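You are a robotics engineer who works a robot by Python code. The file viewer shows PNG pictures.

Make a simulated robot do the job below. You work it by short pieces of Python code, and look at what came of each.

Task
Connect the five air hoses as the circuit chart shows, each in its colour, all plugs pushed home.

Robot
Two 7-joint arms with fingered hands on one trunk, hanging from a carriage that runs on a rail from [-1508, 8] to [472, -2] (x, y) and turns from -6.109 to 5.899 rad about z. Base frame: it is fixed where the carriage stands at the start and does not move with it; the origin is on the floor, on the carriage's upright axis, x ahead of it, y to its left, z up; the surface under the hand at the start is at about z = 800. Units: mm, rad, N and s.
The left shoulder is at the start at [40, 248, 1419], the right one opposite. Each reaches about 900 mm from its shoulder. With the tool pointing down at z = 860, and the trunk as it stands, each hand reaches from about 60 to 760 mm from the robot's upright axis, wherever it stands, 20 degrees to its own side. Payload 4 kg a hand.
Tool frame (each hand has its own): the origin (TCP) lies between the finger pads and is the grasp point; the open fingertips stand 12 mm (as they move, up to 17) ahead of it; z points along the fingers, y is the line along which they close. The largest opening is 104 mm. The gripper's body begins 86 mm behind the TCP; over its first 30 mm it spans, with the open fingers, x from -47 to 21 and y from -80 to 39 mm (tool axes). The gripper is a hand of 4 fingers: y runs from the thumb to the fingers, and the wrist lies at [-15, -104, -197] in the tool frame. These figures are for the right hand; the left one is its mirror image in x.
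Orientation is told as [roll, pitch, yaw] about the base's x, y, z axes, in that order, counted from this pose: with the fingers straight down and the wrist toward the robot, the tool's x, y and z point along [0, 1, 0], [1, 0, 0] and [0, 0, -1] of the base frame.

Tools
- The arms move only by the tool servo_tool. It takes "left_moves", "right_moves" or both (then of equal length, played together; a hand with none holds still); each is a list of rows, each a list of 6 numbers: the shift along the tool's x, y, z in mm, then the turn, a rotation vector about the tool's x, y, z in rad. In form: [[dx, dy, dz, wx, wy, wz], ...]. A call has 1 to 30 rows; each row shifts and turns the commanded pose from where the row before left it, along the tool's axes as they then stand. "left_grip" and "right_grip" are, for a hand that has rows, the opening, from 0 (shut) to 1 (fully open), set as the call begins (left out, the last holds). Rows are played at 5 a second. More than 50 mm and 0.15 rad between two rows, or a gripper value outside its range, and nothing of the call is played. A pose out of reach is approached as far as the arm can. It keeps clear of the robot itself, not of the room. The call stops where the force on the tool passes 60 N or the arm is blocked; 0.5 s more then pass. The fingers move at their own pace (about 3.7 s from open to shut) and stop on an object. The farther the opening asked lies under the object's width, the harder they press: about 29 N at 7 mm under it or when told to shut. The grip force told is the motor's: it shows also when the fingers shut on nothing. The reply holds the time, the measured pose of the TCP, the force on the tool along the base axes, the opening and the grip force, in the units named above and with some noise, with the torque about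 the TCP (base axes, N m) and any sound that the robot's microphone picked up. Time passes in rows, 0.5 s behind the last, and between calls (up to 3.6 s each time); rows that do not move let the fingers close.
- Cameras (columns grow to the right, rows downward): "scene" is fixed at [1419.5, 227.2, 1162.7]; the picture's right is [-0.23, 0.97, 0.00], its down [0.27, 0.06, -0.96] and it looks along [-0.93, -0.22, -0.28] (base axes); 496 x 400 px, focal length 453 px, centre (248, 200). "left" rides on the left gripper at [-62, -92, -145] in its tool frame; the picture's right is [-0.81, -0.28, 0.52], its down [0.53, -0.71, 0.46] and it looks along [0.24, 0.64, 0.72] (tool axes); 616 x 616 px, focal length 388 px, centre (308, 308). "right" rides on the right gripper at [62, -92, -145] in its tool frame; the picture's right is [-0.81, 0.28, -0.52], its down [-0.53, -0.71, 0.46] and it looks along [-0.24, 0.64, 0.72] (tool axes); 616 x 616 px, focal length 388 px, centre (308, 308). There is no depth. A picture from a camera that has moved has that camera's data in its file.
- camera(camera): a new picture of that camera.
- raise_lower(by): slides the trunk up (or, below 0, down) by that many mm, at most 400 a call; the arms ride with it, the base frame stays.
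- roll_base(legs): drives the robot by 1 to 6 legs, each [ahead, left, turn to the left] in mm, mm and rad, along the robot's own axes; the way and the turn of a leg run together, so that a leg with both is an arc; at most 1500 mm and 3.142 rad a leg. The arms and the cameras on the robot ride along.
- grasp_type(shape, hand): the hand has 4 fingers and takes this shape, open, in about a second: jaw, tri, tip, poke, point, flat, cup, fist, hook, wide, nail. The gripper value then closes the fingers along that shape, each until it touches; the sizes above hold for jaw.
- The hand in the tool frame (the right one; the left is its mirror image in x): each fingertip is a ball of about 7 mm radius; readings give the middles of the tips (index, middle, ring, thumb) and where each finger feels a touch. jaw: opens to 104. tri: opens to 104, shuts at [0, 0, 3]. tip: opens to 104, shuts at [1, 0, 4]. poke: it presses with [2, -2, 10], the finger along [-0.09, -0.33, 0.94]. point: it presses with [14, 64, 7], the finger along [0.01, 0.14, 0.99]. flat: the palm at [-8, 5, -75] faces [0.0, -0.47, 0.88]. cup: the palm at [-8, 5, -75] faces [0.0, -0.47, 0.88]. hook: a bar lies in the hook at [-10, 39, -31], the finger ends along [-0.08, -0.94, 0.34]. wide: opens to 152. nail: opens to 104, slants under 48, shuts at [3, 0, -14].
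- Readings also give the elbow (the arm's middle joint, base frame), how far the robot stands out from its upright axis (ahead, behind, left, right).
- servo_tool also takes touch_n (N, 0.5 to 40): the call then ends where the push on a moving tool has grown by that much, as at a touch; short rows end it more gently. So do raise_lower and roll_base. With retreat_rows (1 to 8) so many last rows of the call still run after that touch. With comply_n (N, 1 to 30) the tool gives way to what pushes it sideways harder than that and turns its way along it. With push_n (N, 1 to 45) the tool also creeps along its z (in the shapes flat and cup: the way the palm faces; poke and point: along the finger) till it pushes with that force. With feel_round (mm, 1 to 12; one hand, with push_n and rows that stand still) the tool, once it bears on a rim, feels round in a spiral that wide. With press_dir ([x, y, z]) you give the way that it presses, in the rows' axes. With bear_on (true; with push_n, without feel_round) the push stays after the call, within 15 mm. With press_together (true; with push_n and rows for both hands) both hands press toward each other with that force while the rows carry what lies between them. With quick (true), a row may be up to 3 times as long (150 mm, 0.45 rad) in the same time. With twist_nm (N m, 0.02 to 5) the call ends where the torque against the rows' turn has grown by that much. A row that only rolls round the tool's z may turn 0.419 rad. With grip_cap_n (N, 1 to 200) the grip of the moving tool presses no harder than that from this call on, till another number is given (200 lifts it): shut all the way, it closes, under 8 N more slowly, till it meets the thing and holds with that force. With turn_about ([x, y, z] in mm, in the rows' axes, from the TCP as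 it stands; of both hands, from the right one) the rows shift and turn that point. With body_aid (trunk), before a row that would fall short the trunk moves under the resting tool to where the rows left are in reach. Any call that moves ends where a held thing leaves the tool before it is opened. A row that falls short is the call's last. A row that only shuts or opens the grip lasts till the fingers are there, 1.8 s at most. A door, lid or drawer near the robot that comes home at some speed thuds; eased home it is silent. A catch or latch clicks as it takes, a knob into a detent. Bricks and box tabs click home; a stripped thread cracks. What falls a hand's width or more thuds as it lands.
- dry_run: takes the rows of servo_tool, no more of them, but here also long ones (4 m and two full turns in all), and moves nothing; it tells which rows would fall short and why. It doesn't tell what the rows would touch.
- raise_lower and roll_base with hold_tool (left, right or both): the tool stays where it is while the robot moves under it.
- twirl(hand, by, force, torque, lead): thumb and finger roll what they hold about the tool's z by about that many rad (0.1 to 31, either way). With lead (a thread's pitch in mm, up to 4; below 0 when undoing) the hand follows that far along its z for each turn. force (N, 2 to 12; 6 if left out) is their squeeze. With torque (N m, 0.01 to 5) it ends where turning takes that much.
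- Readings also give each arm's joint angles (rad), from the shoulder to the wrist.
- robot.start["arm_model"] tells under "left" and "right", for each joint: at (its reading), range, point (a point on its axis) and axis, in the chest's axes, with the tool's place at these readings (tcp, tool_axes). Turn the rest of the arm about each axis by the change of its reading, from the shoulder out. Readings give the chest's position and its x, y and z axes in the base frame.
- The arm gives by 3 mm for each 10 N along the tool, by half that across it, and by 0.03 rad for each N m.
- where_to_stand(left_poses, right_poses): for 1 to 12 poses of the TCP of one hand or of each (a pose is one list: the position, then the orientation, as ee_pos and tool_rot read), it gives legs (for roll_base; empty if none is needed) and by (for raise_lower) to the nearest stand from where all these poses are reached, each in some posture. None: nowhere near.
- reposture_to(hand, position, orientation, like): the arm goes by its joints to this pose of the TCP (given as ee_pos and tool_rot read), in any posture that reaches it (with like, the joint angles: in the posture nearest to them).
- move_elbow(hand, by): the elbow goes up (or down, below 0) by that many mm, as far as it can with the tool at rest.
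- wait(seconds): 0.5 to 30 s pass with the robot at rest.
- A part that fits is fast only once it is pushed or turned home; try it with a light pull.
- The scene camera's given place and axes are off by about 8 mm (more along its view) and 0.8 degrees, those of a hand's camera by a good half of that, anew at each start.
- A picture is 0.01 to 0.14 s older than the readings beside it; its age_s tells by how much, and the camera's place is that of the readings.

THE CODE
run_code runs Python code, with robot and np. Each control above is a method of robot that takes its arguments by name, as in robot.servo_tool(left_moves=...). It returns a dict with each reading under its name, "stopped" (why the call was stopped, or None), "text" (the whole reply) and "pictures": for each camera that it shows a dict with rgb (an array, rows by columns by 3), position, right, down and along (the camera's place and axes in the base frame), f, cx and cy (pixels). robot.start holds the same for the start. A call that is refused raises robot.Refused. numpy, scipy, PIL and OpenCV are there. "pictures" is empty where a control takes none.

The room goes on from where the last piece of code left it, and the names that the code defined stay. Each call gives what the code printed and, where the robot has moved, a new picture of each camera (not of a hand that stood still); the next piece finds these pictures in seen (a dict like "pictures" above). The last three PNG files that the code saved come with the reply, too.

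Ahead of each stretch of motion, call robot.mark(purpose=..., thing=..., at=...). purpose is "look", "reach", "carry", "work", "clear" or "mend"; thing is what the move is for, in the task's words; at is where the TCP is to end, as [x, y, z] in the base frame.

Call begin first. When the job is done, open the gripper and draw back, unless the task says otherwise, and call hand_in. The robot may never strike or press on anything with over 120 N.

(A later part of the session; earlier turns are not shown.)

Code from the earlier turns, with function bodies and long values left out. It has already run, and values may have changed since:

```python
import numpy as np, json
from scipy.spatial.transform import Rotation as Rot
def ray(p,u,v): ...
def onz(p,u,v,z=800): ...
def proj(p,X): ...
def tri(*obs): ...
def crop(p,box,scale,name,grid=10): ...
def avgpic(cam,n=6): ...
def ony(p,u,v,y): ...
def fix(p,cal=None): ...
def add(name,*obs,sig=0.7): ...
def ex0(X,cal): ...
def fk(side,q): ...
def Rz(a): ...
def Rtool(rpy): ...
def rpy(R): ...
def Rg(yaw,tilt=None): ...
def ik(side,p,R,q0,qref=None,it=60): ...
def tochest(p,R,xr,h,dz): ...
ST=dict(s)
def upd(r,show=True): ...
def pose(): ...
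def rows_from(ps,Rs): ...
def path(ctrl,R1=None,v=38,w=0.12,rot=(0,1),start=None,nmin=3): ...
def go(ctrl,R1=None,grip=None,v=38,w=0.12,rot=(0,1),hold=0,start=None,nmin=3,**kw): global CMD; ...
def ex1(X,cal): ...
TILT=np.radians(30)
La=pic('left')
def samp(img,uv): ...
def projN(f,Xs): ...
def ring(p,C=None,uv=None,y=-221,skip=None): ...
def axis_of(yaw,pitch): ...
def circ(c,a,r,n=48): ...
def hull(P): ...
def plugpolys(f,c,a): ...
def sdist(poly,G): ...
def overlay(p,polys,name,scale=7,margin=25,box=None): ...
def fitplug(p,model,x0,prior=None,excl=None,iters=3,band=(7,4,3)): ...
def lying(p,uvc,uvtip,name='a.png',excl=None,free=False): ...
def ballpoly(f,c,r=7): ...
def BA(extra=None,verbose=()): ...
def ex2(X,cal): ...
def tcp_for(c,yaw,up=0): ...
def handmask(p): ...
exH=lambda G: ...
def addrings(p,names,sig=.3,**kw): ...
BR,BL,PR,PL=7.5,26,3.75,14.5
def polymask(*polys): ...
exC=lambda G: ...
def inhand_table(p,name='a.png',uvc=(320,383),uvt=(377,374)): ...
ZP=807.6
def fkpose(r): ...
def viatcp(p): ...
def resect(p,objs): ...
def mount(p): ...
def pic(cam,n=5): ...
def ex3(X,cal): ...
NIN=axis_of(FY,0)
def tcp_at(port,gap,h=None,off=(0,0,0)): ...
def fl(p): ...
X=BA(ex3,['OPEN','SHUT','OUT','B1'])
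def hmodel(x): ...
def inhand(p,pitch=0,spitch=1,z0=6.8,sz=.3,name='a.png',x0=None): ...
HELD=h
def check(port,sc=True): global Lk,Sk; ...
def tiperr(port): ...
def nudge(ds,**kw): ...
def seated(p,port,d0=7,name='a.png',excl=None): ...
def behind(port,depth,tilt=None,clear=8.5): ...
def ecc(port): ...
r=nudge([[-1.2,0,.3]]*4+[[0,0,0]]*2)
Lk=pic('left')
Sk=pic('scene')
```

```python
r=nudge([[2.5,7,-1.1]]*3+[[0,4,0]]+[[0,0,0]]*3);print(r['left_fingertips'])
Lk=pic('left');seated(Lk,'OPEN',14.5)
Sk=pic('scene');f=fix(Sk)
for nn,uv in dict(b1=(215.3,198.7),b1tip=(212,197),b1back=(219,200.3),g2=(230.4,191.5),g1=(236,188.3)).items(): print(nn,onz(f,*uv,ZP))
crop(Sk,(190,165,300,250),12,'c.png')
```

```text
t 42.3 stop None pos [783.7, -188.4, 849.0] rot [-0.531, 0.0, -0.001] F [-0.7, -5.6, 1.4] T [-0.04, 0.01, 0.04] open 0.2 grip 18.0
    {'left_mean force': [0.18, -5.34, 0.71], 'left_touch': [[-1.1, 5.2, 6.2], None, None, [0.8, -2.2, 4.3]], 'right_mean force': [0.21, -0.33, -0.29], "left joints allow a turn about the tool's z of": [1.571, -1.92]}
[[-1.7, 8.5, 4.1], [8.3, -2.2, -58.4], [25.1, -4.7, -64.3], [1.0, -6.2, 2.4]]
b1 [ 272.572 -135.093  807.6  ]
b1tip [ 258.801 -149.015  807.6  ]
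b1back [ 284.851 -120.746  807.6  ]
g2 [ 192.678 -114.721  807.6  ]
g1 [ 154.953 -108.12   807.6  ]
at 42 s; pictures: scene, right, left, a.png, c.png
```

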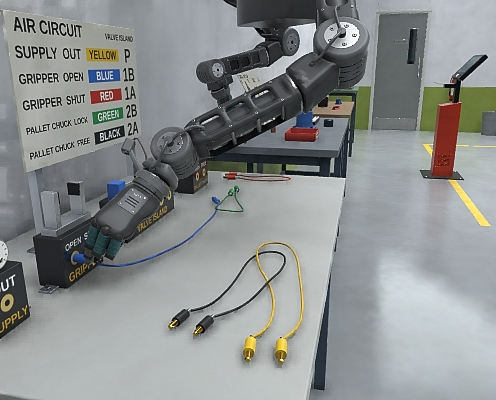

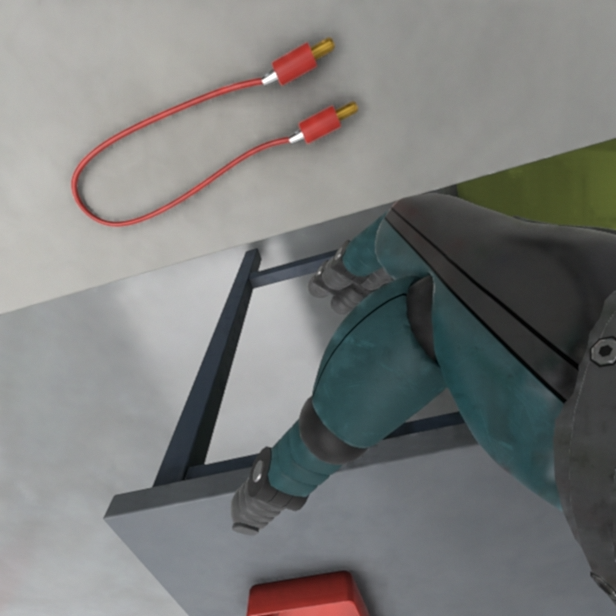

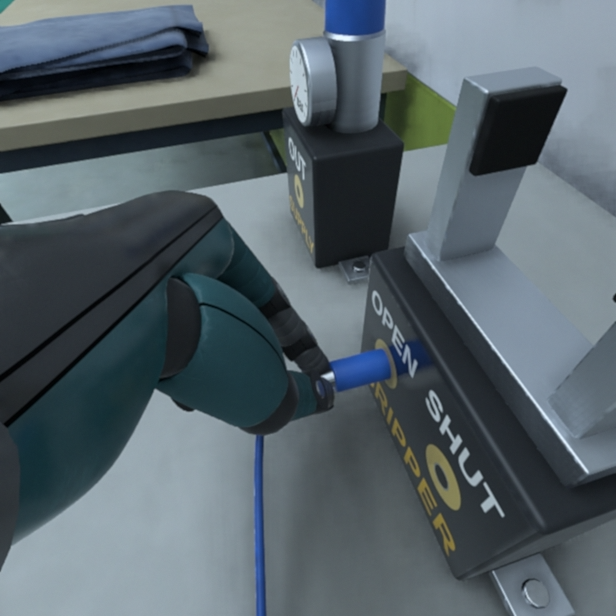

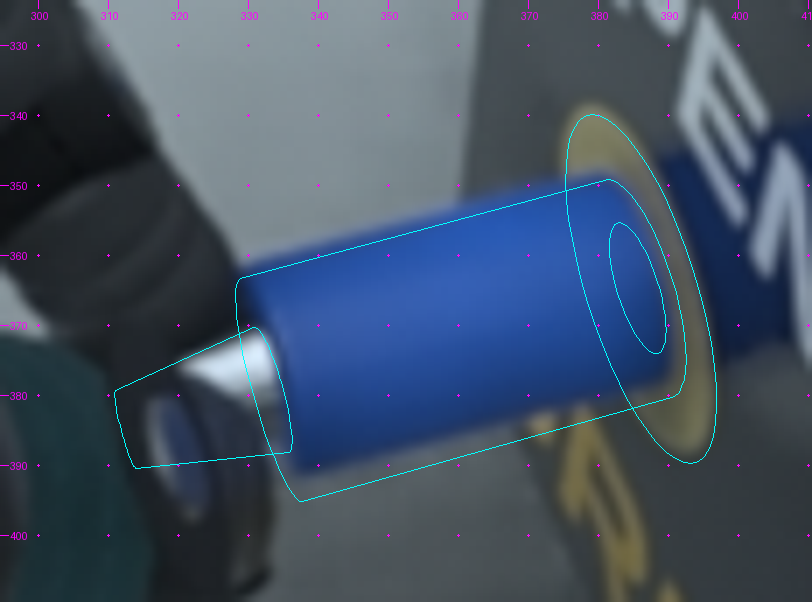

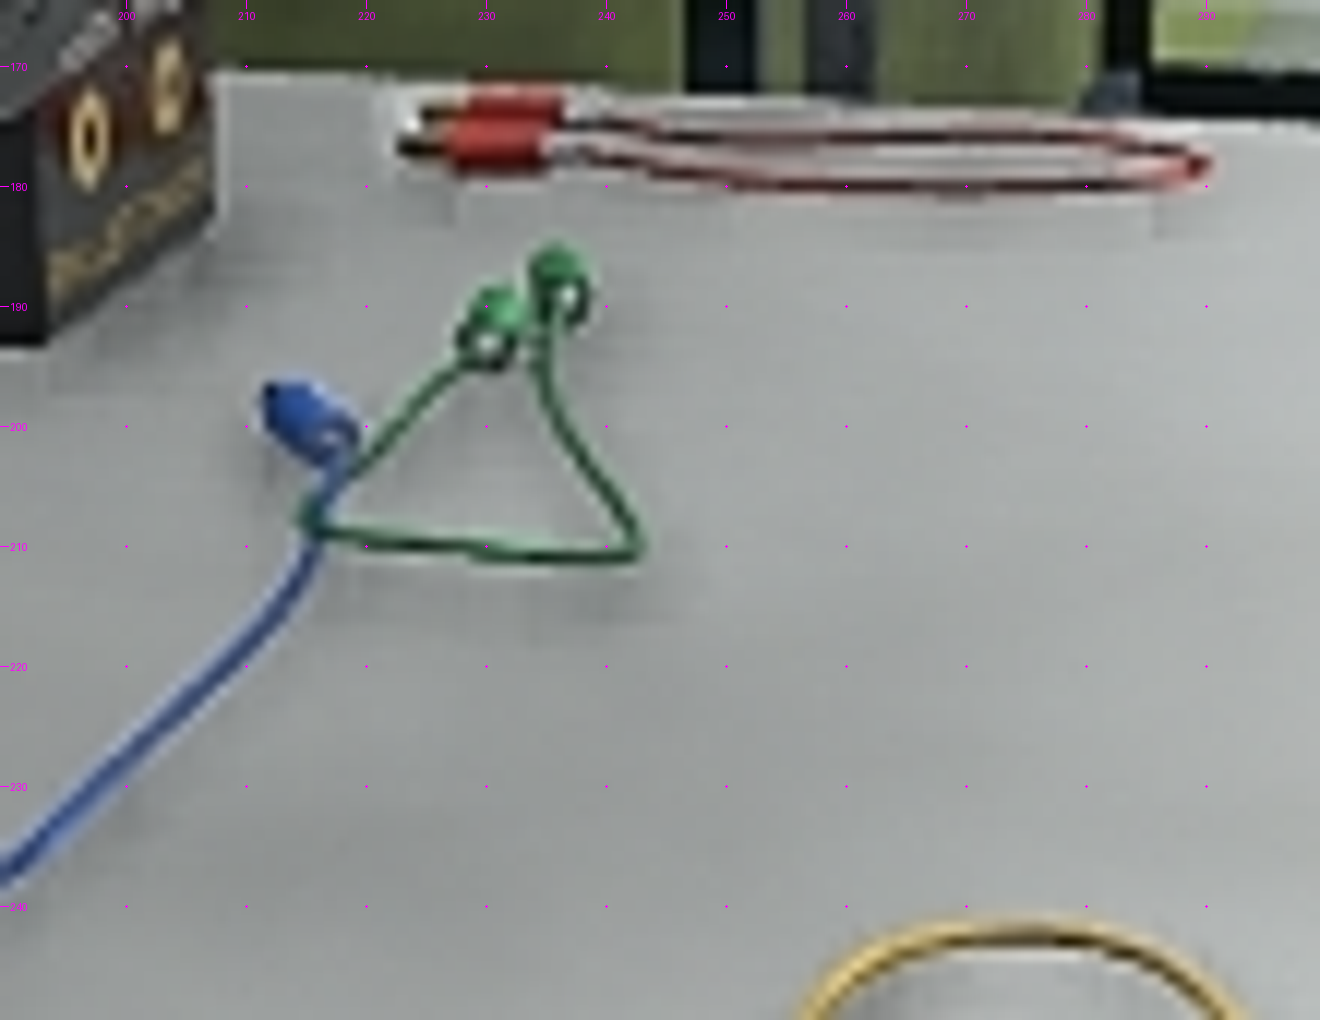

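```python
def release(thing,grip=0.25):
    p0,_=pose();robot.mark(purpose='clear',thing=thing,at=fl(p0))
    return upd(robot.servo_tool(left_moves=[[0]*6],left_grip=grip,grip_cap_n=200))
r=release('blue hose plug')
p0,_=pose();p,R=tcp_for(np.array([278,-137,ZP]),np.radians(-48),55)
robot.mark(purpose='reach',thing='blue hose plug',at=fl(p-[0,0,53]))
r=go([p0+[0,25,70],[520,-110,930],p+[10,10,45],p],R,v=45,rot=(.15,.9))
Lg=pic('left')
```

```text
t 44.2 stop None pos [783.5, -188.2, 848.9] rot [-0.531, 0.0, -0.001] F [0.5, -1.8, -0.6] T [-0.02, -0.02, -0.01] open 29.6 grip 0.0
    {'left_mean force': [0.01, -0.98, 0.06], 'right_mean force': [-0.04, 0.17, 0.2], "left joints allow a turn about the tool's z of": [1.571, -1.92]}
t 47.7 stop None pos [279.7, -130.6, 865.8] rot [-0.519, 0.003, -0.835] F [0.9, 0.1, 0.6] T [-0.01, 0.02, 0.02] open 29.2 grip 0.0
    {"left joints allow a turn about the tool's z of": [5.411, -1.92]}
    off [-1.8  4.   0.3] [ 0.3  -0.08  0.16] rows 15 elbow [405.8, 321.6, 1180.5] q [-0.436, 0.731, -0.874, 2.053, -0.614, -0.606, 1.731]
at 48 s; pictures: scene, left
```

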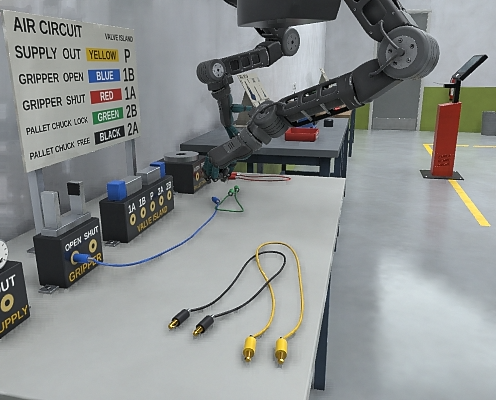

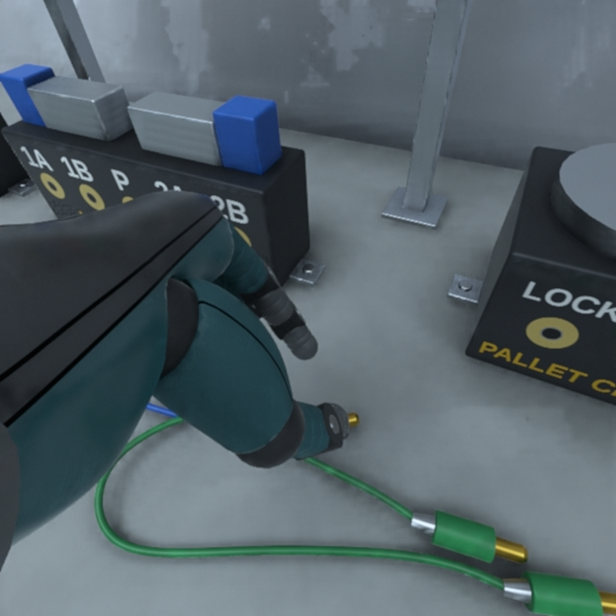

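```python
addrings(Lg,['A1','LOCK'])
X=BA(ex3,['A1','B1','B2','LOCK','FREE'])
f=fix(Lg);Sg=pic('scene')
tip=onz(f,357.5,418,ZP);print('tip',tip)
for uv in[(308,460),(350,477),(410,515),(180,420),(130,447),(99,500),(130,547),(300,549),(150,407),(172,413)]: print(uv,onz(f,*uv,802.5).round(0))
g2=lying(Lg,(465,537),(526,554),None)
polys=[];
for yw in(-50,-60):
    a=axis_of(np.radians(yw),0);polys+=list(plugpolys(fix(Sg),tip-a*27.5,a))
overlay(Sg,polys[:3],'a.png',24,margin=8);overlay(Sg,polys[3:],'b.png',24,margin=8)
a=axis_of(np.radians(-55),0);overlay(Lg,plugpolys(f,tip-a*27.5,a),'c.png')
```

```text
A1 [ 52.2 185.6] [-0.1  0.   0.6] (np.float64(12.33), 72, 0.15)
LOCK [551.  332.9] [-0.2  0.  -0.7] (np.float64(12.22), 72, 0.05)
scene [ 7.6 -0.4 12.1] [-0.37 -0.32  0.06] sd [1.4 1.3 1.5] [0.06 0.07 0.14]
left [-2.8  2.8  4.7] [0.12 0.22 0.39] sd [0.5 0.6 0.7] [0.08 0.07 0.06]
right [ 3.   4.6 -1.3] [ 0.32 -0.06 -0.16] sd [0.9 1.2 1.3] [0.13 0.14 0.12]
cost 28.0 known [[0.8, -0.3], [1.0, 0.2], [1.0, 0.9], [0.2, -0.2]] maxpic 1.4
A1 [ 575.5 -223.2  844.5] [0.7 0.5 0.6] [[0.1, -0.2], [0.2, -0.2], [0.1, 0.1], [0.0, 0.1], [-0.1, 0.1]]
B1 [ 527.6 -222.9  844.5] [0.6 0.4 0.6] [[-0.1, -0.3], [0.0, -0.1], [0.0, 0.1], [0.0, 0.1]]
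B2 [ 383.9 -222.   844.5] [0.6 0.4 0.6] [[0.1, -0.0], [-0.0, -0.1], [-0.1, 0.1], [0.0, -0.0]]
LOCK [ 179.3 -220.3  844.4] [0.5 0.4 0.7] [[-0.1, 0.0], [-0.1, 0.0], [0.0, -0.1]]
FREE [ 120.5 -221.3  844.5] [0.9 0.9 0.7] [[-0.4, 0.1], [-0.1, -0.0]]
tip [ 261.477 -148.005  807.6  ]
(308, 460) [ 278. -116.  802.]
(350, 477) [ 254. -117.  802.]
(410, 515) [ 220. -113.  802.]
(180, 420) [ 358. -105.  802.]
(130, 447) [374. -80. 802.]
(99, 500) [369. -51. 802.]
(130, 547) [339. -42. 802.]
(300, 549) [263. -77. 802.]
(150, 407) [ 381. -105.  802.]
(172, 413) [ 365. -107.  802.]
plug [ 196.6 -113.4  807.6] yaw -81.2 rms 0.145
at 48 s; pictures: a.png, b.png, c.png
```

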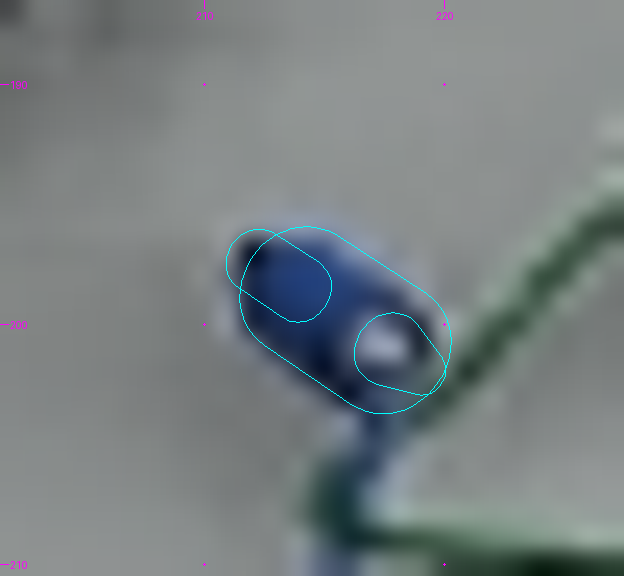

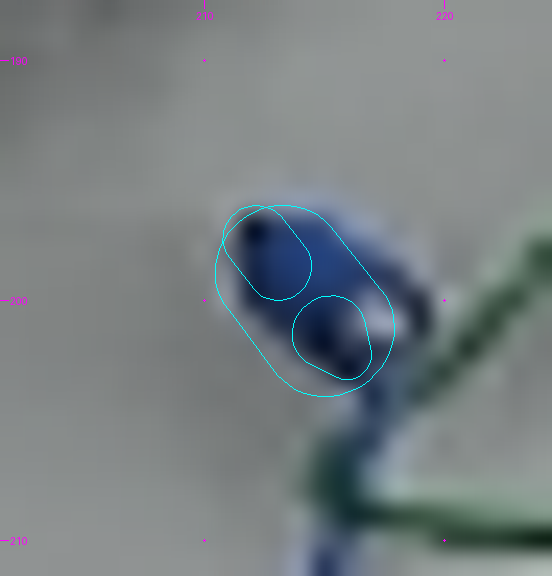

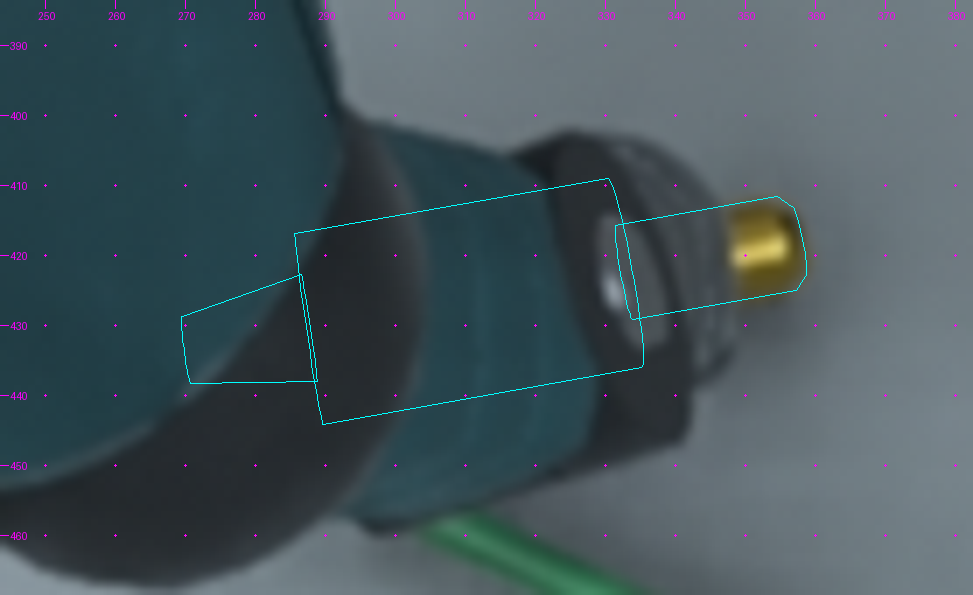

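```python
crop(La,(270,470,450,610),7,'a.png',0)
crop(Lg,(130,385,210,445),14,'b.png',0)
Sg=pic('scene',12);crop(Sg,(205,190,235,220),32,'c.png',0)
```

```text
at 48 s; pictures: a.png, b.png, c.png
```

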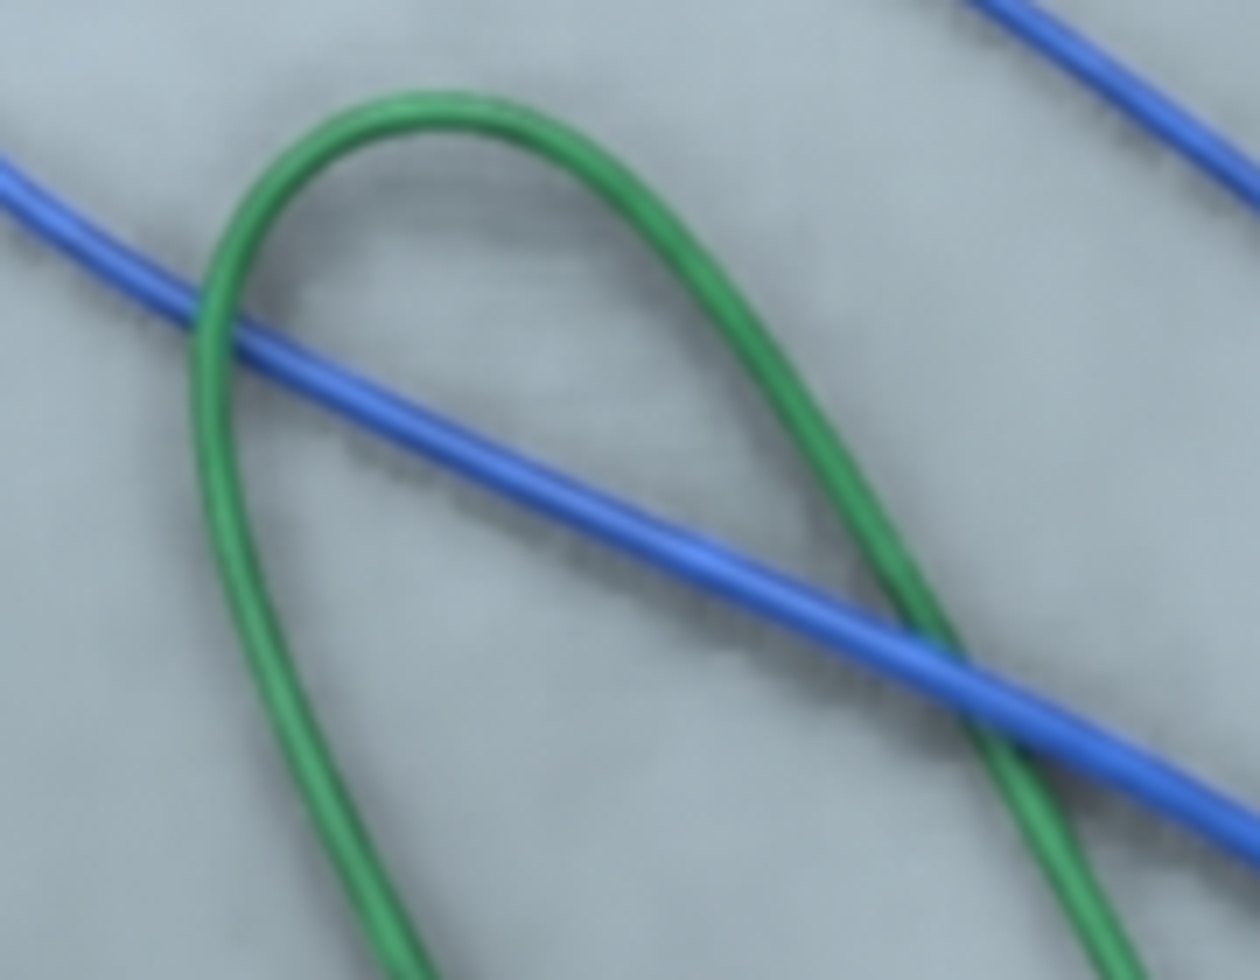

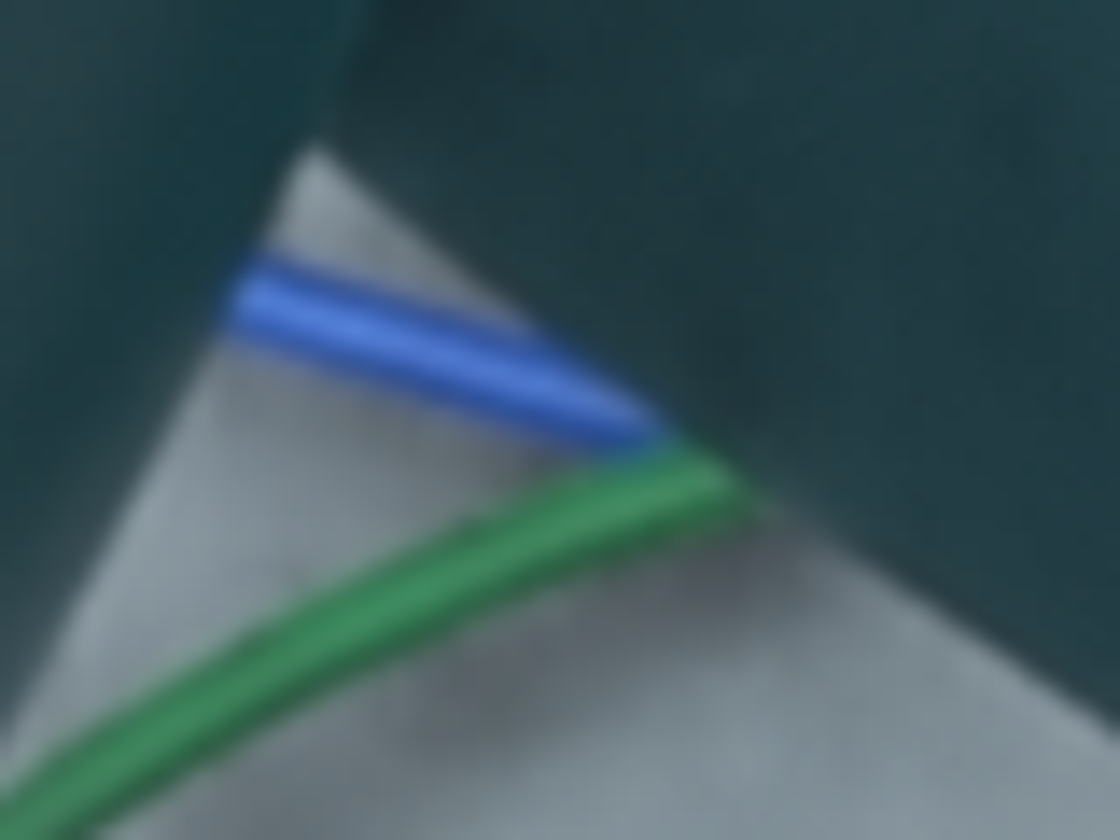

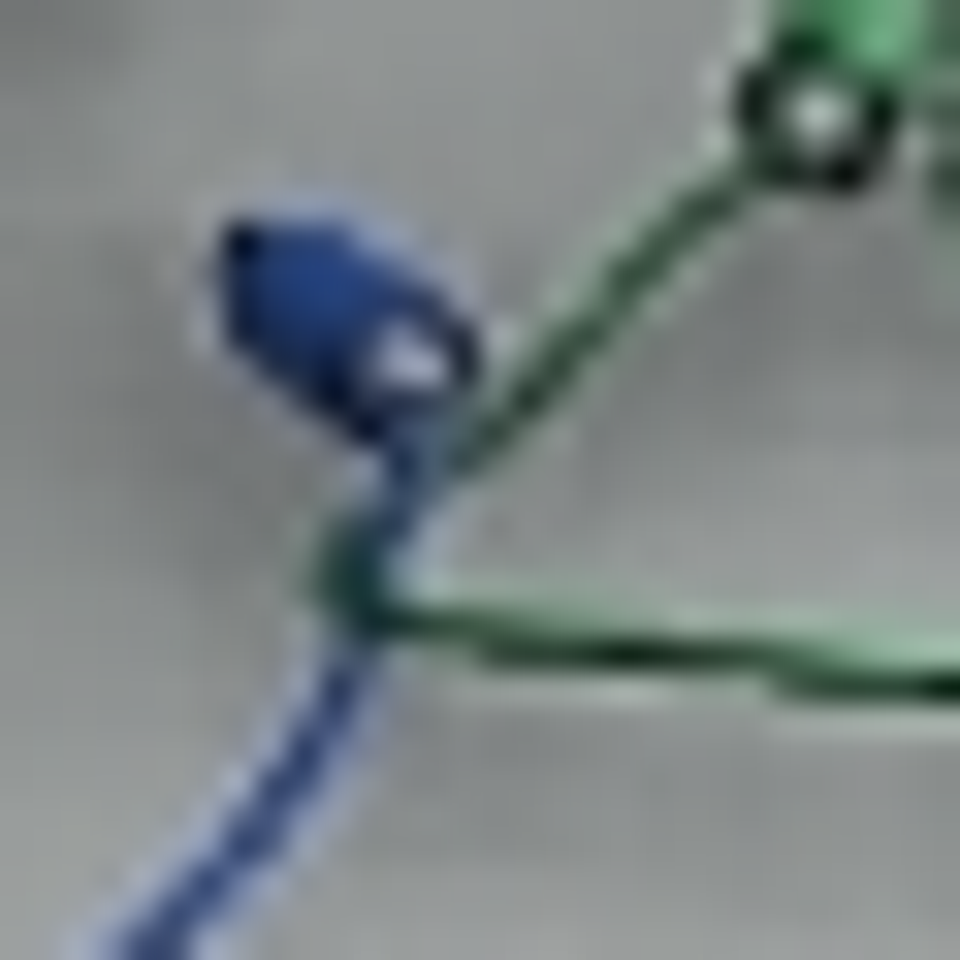

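```python
g1=lying(Lg,(564,598),(630,610),'b.png')
ROLL=np.radians(3.5)
def Rg(yaw,tilt=None): return Rz(yaw)@Rot.from_rotvec([0,ROLL,0]).as_matrix()@Rtool([-(TILT if tilt is None else tilt),0,0])
p,R=tcp_for(g1[0],g1[1],0);print('index',p+R@[-.7,20.5,3.6],'thumb',p+R@[.5,-21.5,3],'g2 tip',g2[0]+axis_of(g2[1],0)*27.5)
p,R=tcp_for(g1[0],g1[1],17);p0,_=pose()
robot.mark(purpose='reach',thing='green hose plug',at=fl(p-[0,0,15]))
r=go([p+[0,0,30],p],R,grip=0.2,v=30,rot=(0,.8))
Lh=pic('left');overlay(Lh,plugpolys(fix(Lh),g1[0],axis_of(g1[1],0))+plugpolys(fix(Lh),g2[0],axis_of(g2[1],0)),'a.png',5)
```

```text
plug [ 153.9 -107.9  807.6] yaw -71.6 rms 0.221
index [ 162.219 -127.253  806.494] thumb [150.261 -87.046 808.978] g2 tip [ 169.406 -117.585  807.6  ]
t 49.6 stop None pos [157.7, -105.5, 827.4] rot [-0.523, 0.06, -1.252] F [-0.5, 0.6, -0.1] T [0.0, -0.02, 0.0] open 21.0 grip 0.2
    {"left joints allow a turn about the tool's z of": [5.411, -1.92]}
    off [-0.4  1.7 -0.1] [-0.05 -0.05 -0.13] rows 7 elbow [411.4, 282.0, 1154.3] q [-0.267, 0.668, -1.171, 1.909, -0.424, -0.496, 1.389]
at 50 s; pictures: scene, left, b.png, a.png
```

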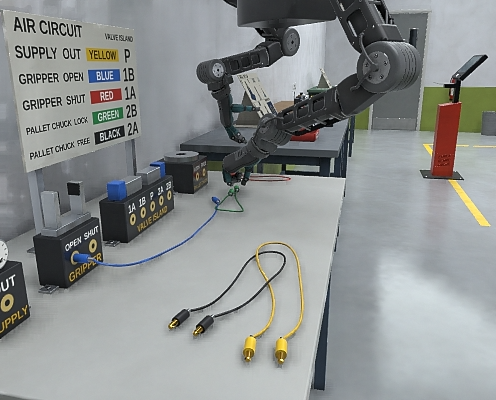

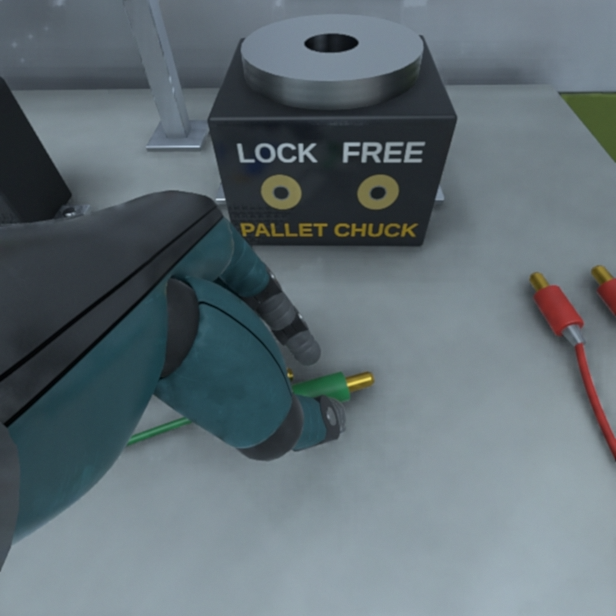

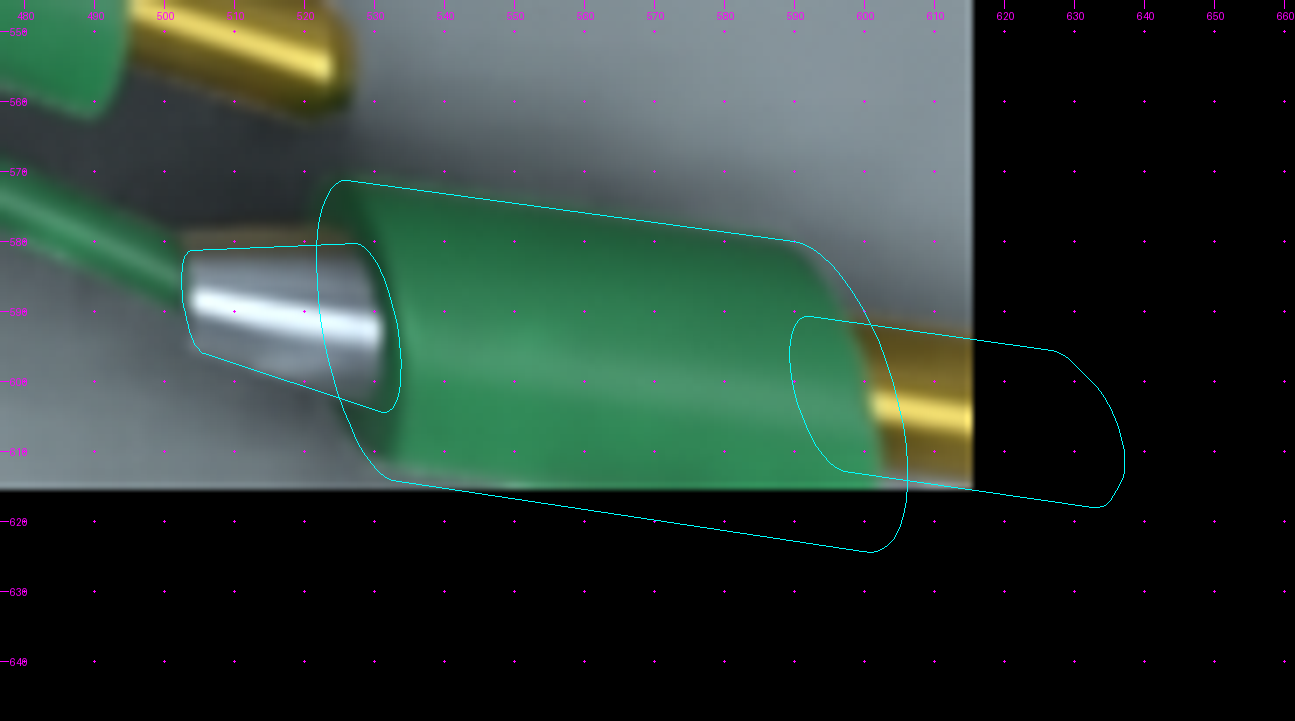

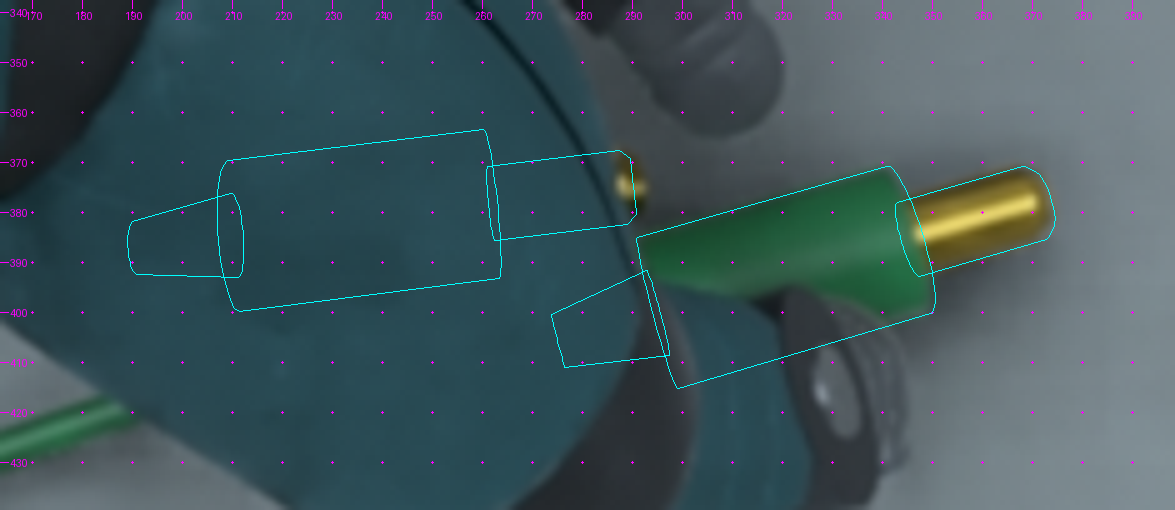

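```python
addrings(Lh,['LOCK','FREE']);X=BA(ex3,['B2','LOCK','FREE'])
CE=[pose()[0]+[.7,.35,-.3],pose()[1]]
def track(r,pe,Re,blend):
    p,R=pose()
    if r['stopped']: CE[0],CE[1]=p,Re
    else: CE[0]=pe+blend*(p-pe);CE[1]=Rot.from_rotvec(blend*Rot.from_matrix(R@Re.T).as_rotvec()).as_matrix()@Re
def mv(ctrl,R1=None,blend=.4,**kw):
    r=go(ctrl,R1,start=(CE[0].copy(),CE[1].copy()),**kw);track(r,*CMD,blend);return r
def nudge(ds,**kw):
    R=CE[1];rows=[list(map(float,np.r_[R.T@np.array(d,float),0,0,0])) for d in ds]
    r=upd(robot.servo_tool(left_moves=rows,**kw));track(r,CE[0]+np.sum(ds,0),R,0);return r
def grab(c,yaw,dz=0.4):
    global HELD,Lp
    p,R=tcp_for(c,yaw,dz)
    mv([p],R,v=6,blend=.2)
    r=upd(robot.servo_tool(left_moves=[[0]*6],left_grip=0.0));print('   ',r['left_fingertips'])
    Lp=pic('left');HELD=inhand_table(Lp,'c.png')
BACK=1.2
grab(g1[0],g1[1])
```

```text
LOCK [280.8 192.3] [-0.7  0.  -0. ] (np.float64(12.15), 72, 0.04)
FREE [377.5 192.3] [ 0.2 -0.  -1.2] (np.float64(12.24), 72, 0.03)
scene [ 7.8 -0.6 11.8] [-0.38 -0.33  0.06] sd [1.4 1.3 1.5] [0.06 0.07 0.14]
left [-3.   2.6  4.1] [0.08 0.23 0.37] sd [0.4 0.6 0.6] [0.07 0.07 0.05]
right [ 2.7  3.9 -1.4] [ 0.31 -0.   -0.25] sd [0.9 1.1 1. ] [0.13 0.13 0.11]
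cost 29.8 known [[0.7, -0.1], [1.0, 0.2], [1.4, 1.0], [0.2, -0.2]] maxpic 1.4
B2 [ 384.  -222.1  844.6] [0.6 0.4 0.6] [[0.1, -0.1], [-0.0, -0.2], [-0.1, 0.1], [0.0, -0.0]]
LOCK [ 179.  -220.5  844.6] [0.3 0.4 0.6] [[-0.1, 0.1], [-0.1, -0.0], [0.1, -0.1], [-0.1, 0.1]]
FREE [ 121.1 -220.4  844.4] [0.4 0.6 0.7] [[-0.1, 0.2], [-0.2, -0.3], [0.0, -0.1]]
t 51.1 stop None pos [158.8, -107.7, 812.1] rot [-0.525, 0.064, -1.253] F [0.0, -0.8, 2.3] T [-0.03, -0.07, 0.01] open 21.3 grip 0.0
    {'left_touch': [[4.4, 17.6, 11.3], None, None, None], "left joints allow a turn about the tool's z of": [5.236, -1.92]}
    off [ 1.9 -0.1  1.2] [ 0.13  0.13 -0.18] rows 5 elbow [403.6, 277.6, 1147.5] q [-0.241, 0.644, -1.187, 1.848, -0.443, -0.469, 1.424]
t 52.4 stop None pos [158.4, -107.7, 812.6] rot [-0.527, 0.063, -1.252] F [0.1, 0.1, 3.8] T [-0.03, 0.01, 0.0] open 8.4 grip 29.0
    {'left_mean force': [0.7, -0.38, 3.75], 'left_touch': [[0.4, 7.7, 5.0], None, None, [0.2, -7.1, 3.3]], 'right_mean force': [-0.17, 0.32, 0.06], "left joints allow a turn about the tool's z of": [5.236, -1.92]}
    [[-1.4, 11.0, 4.0], [8.8, -3.2, -52.4], [24.6, -7.0, -61.5], [-0.1, -11.0, 1.7]]
plug [ 156.1 -107.5  807.6] yaw -74.0 rms 0.1
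in hand [ 0.73 -0.58  5.41] [-0.862 -0.039  0.505]
at 52 s; pictures: scene, left, c.png
```

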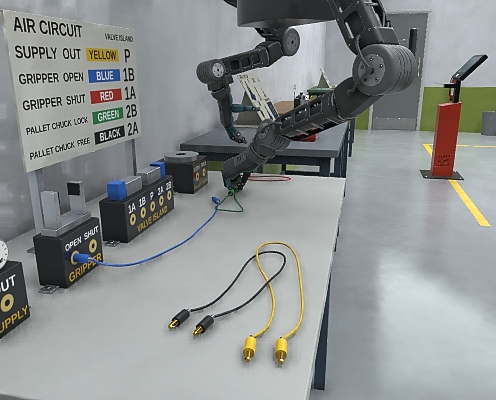

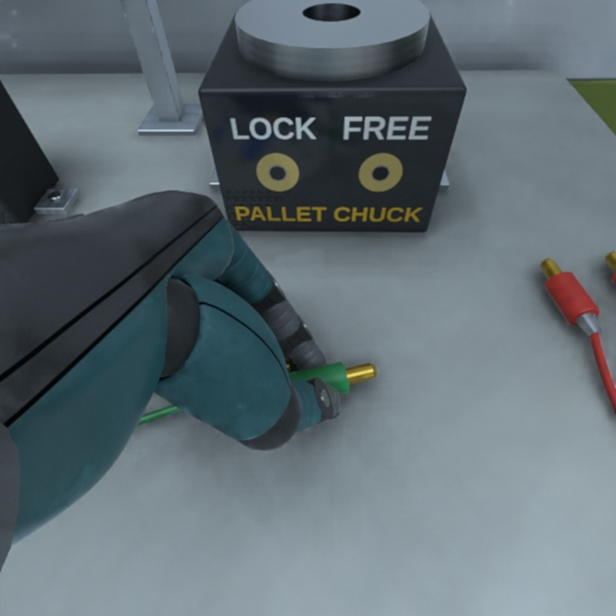

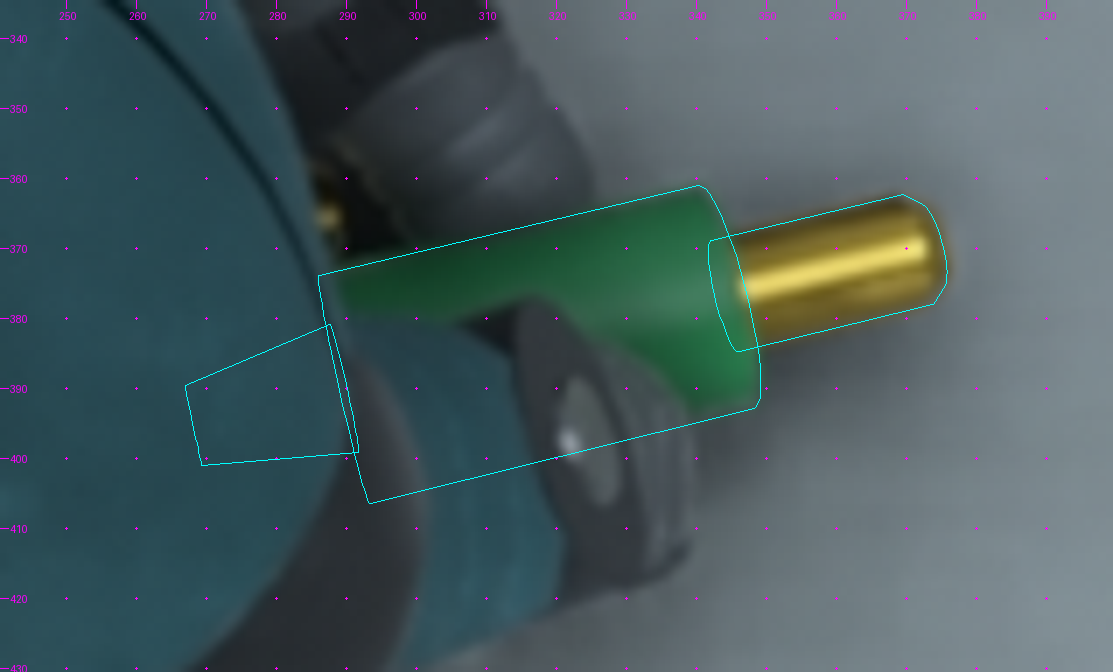

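```python
def look_port(port,others=(),sc=True):
    global HELD,X,Lq,Sq
    Lq=pic('left');addrings(Lq,[port]+list(others));X=BA(ex3,[port])
    z0=HELD[0][0]*.577+HELD[0][2]
    inhand(Lq,0,10,z0=z0,name=None)
    HELD=inhand(Lq,0,.3,z0=z0,name=None);tp,tR=pose();c,a=tp+tR@HELD[0],tR@HELD[1]
    overlay(Lq,plugpolys(fix(Lq),c,a)[:2]+(projN(fix(Lq),circ(X[port],NIN,12)),),'a.png',6,margin=12)
    Sq=pic('scene');overlay(Sq,plugpolys(fix(Sq),c,a)+(projN(fix(Sq),circ(X[port],NIN,12)),),'b.png',18,margin=8)
p0,_=pose();p,R=tcp_at('B2',25)
robot.mark(purpose='carry',thing='green hose plug',at=fl(p))
r=mv([p0+[0,0,70],[330,-40,925],[520,-50,895],p+[20,45,5],p],R,v=40,rot=(.08,.7))
look_port('B2',['A2','P'])
```

```text
t 53.7 stop stopped in row 4 (left hand): the held thing left the tool; the commanded pose is now the measured one pos [198.9, -90.1, 883.5] rot [-0.527, 0.062, -1.08] F [-0.5, 0.2, 1.2] T [-0.01, -0.04, 0.01] open 0.1 grip 9.1
    {"left joints allow a turn about the tool's z of": [5.411, -1.92], 'heard': 'thud', 'stopped in row 4 (left hand)': 'the held thing left the tool; the commanded pose is now the measured one'}
    off [-186.1   77.3   33.9] [  0.03   0.04 -63.88] rows 18 elbow [421.2, 323.7, 1188.4] q [-0.414, 0.798, -1.044, 2.142, -0.515, -0.607, 1.539]
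B2 [119.7 218.3] [-0.3  0.  -1.5] (np.float64(11.27), 26, 0.52)
  skipped
A2 [ 64.5 210.4] [ 1.5 -0.  -0.6] (np.float64(12.42), 48, 0.09)
P [ 13.4 203.7] [ 1.8 -0.  -0.3] (np.float64(12.48), 52, 0.07)
scene [ 7.6 -0.7 11.6] [-0.38 -0.32  0.05] sd [1.4 1.3 1.5] [0.06 0.07 0.14]
left [-3.1  2.5  4.4] [0.08 0.26 0.37] sd [0.4 0.6 0.6] [0.07 0.06 0.05]
right [ 2.7  3.8 -1.4] [ 0.3   0.01 -0.25] sd [0.9 1.1 1. ] [0.13 0.13 0.11]
cost 31.9 known [[0.7, -0.1], [1.0, 0.2], [1.5, 1.4], [0.2, -0.2]] maxpic 1.5
B2 [ 384.2 -222.   844.5] [0.5 0.4 0.6] [[0.1, -0.1], [-0.0, -0.2], [-0.1, 0.1], [0.0, -0.0]]
in hand [-29.11 -27.87 -41.84] yaw,pitch [-77.8  53.9] tip [-42.68 -45.03 -58.49] rms 4.53
in hand [-24.85 -32.9  -57.14] yaw,pitch [-15.    0.1] tip [-47.67 -39.99 -43.53] rms 4.869
at 54 s; pictures: scene, left, b.png
```

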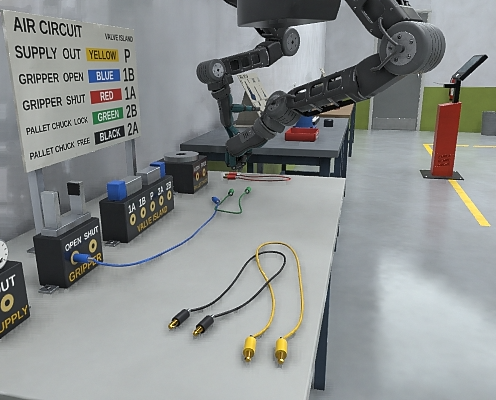

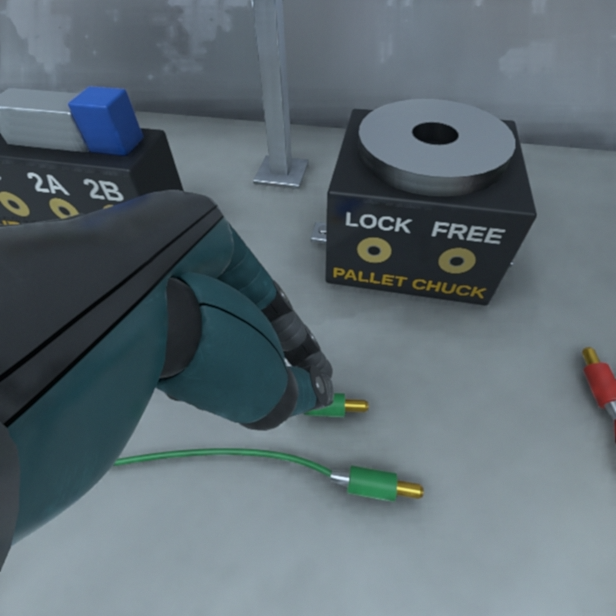

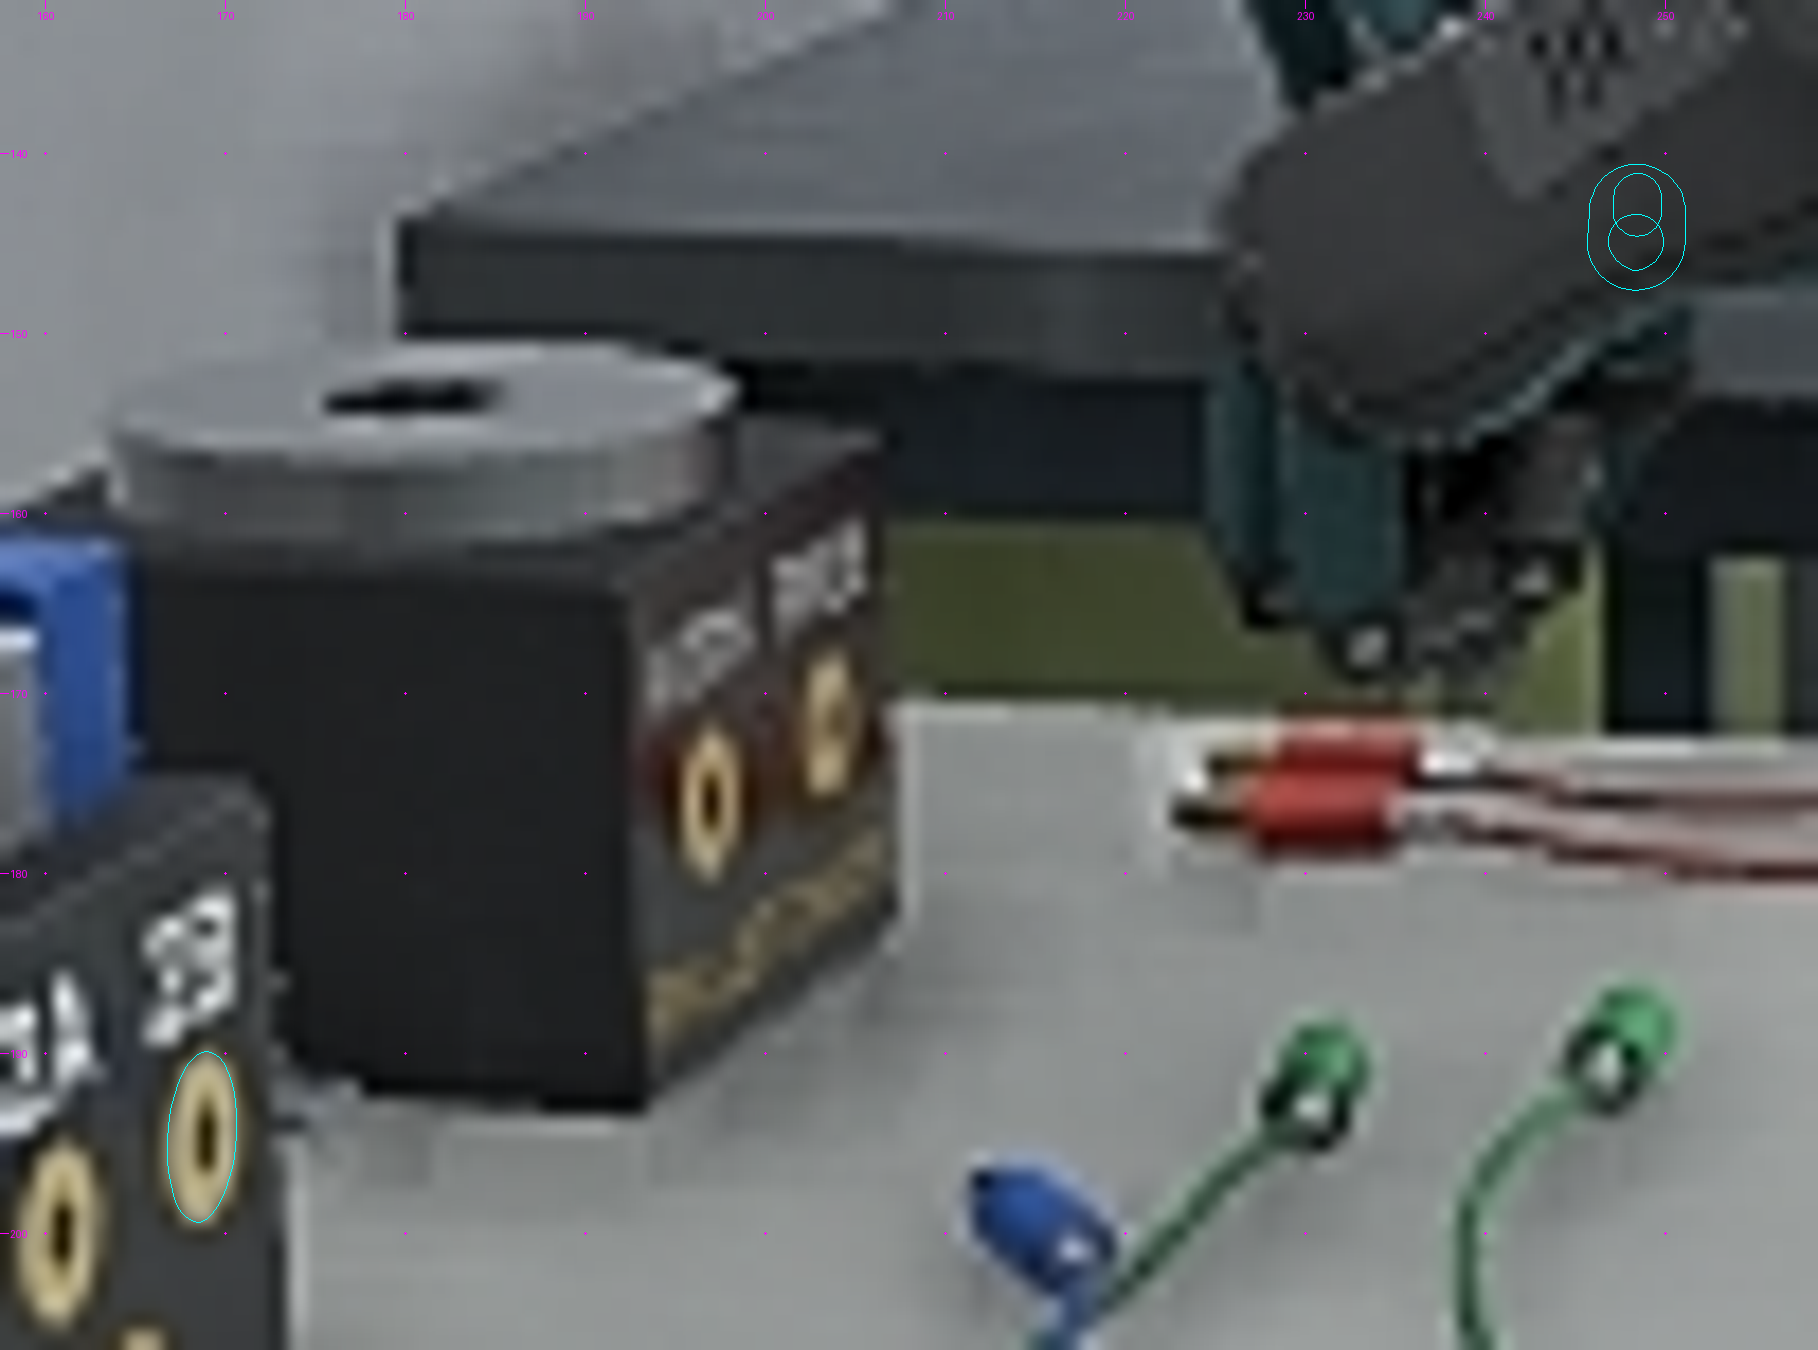

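```python
g1=lying(Lq,(373,484),(422,491),None)
def grab(c,yaw,dz=0.4):
    global HELD,Lp
    p,R=tcp_for(c,yaw,dz)
    mv([p],R,v=6,blend=.2)
    r=upd(robot.servo_tool(left_moves=[[0]*6],left_grip=0.0,grip_cap_n=11));print('   ',r['left_fingertips'])
    Lp=pic('left');HELD=inhand_table(Lp,'c.png')
def hover_fit(c,yaw,name='a.png'):
    global Lh
    Lh=pic('left');f=fix(Lh)
    return lying(Lh,projN(f,c),projN(f,c+axis_of(yaw,0)*27.5),name,excl=exO)
HO=polymask([(200,300),(292,300),(293,390),(322,392),(340,398),(352,410),(352,450),(200,500)],[(292,300),(320,335),(323,356),(315,366),(292,366)])
exO=lambda G:HO[G[:,1],G[:,0]]
BACK=2
p,R=tcp_for(*g1,15)
robot.mark(purpose='mend',thing='green hose plug',at=fl(p-[0,0,14]))
r=mv([p+[0,0,25],p],R,grip=0.25,v=20,rot=(0,.8),grip_cap_n=11)
g1=hover_fit(*g1)
```

```text
plug [162.3 -71.2 807.6] yaw -88.1 rms 0.105
t 58.3 stop None pos [200.3, -53.8, 826.1] rot [-0.524, 0.062, -2.656] F [0.7, 0.5, 0.2] T [0.01, 0.01, 0.0] open 25.1 grip 0.1
    {"left joints allow a turn about the tool's z of": [2.793, -2.793]}
    off [34.3 17.9  0.6] [  0.06  -0.01 -64.07] rows 16 elbow [513.3, 145.2, 1168.0] q [0.419, 0.651, -1.55, 1.733, 1.335, -0.908, -0.703]
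plug [161.2 -73.  807.6] yaw -89.3 rms 0.048
at 58 s; pictures: scene, left, a.png
```

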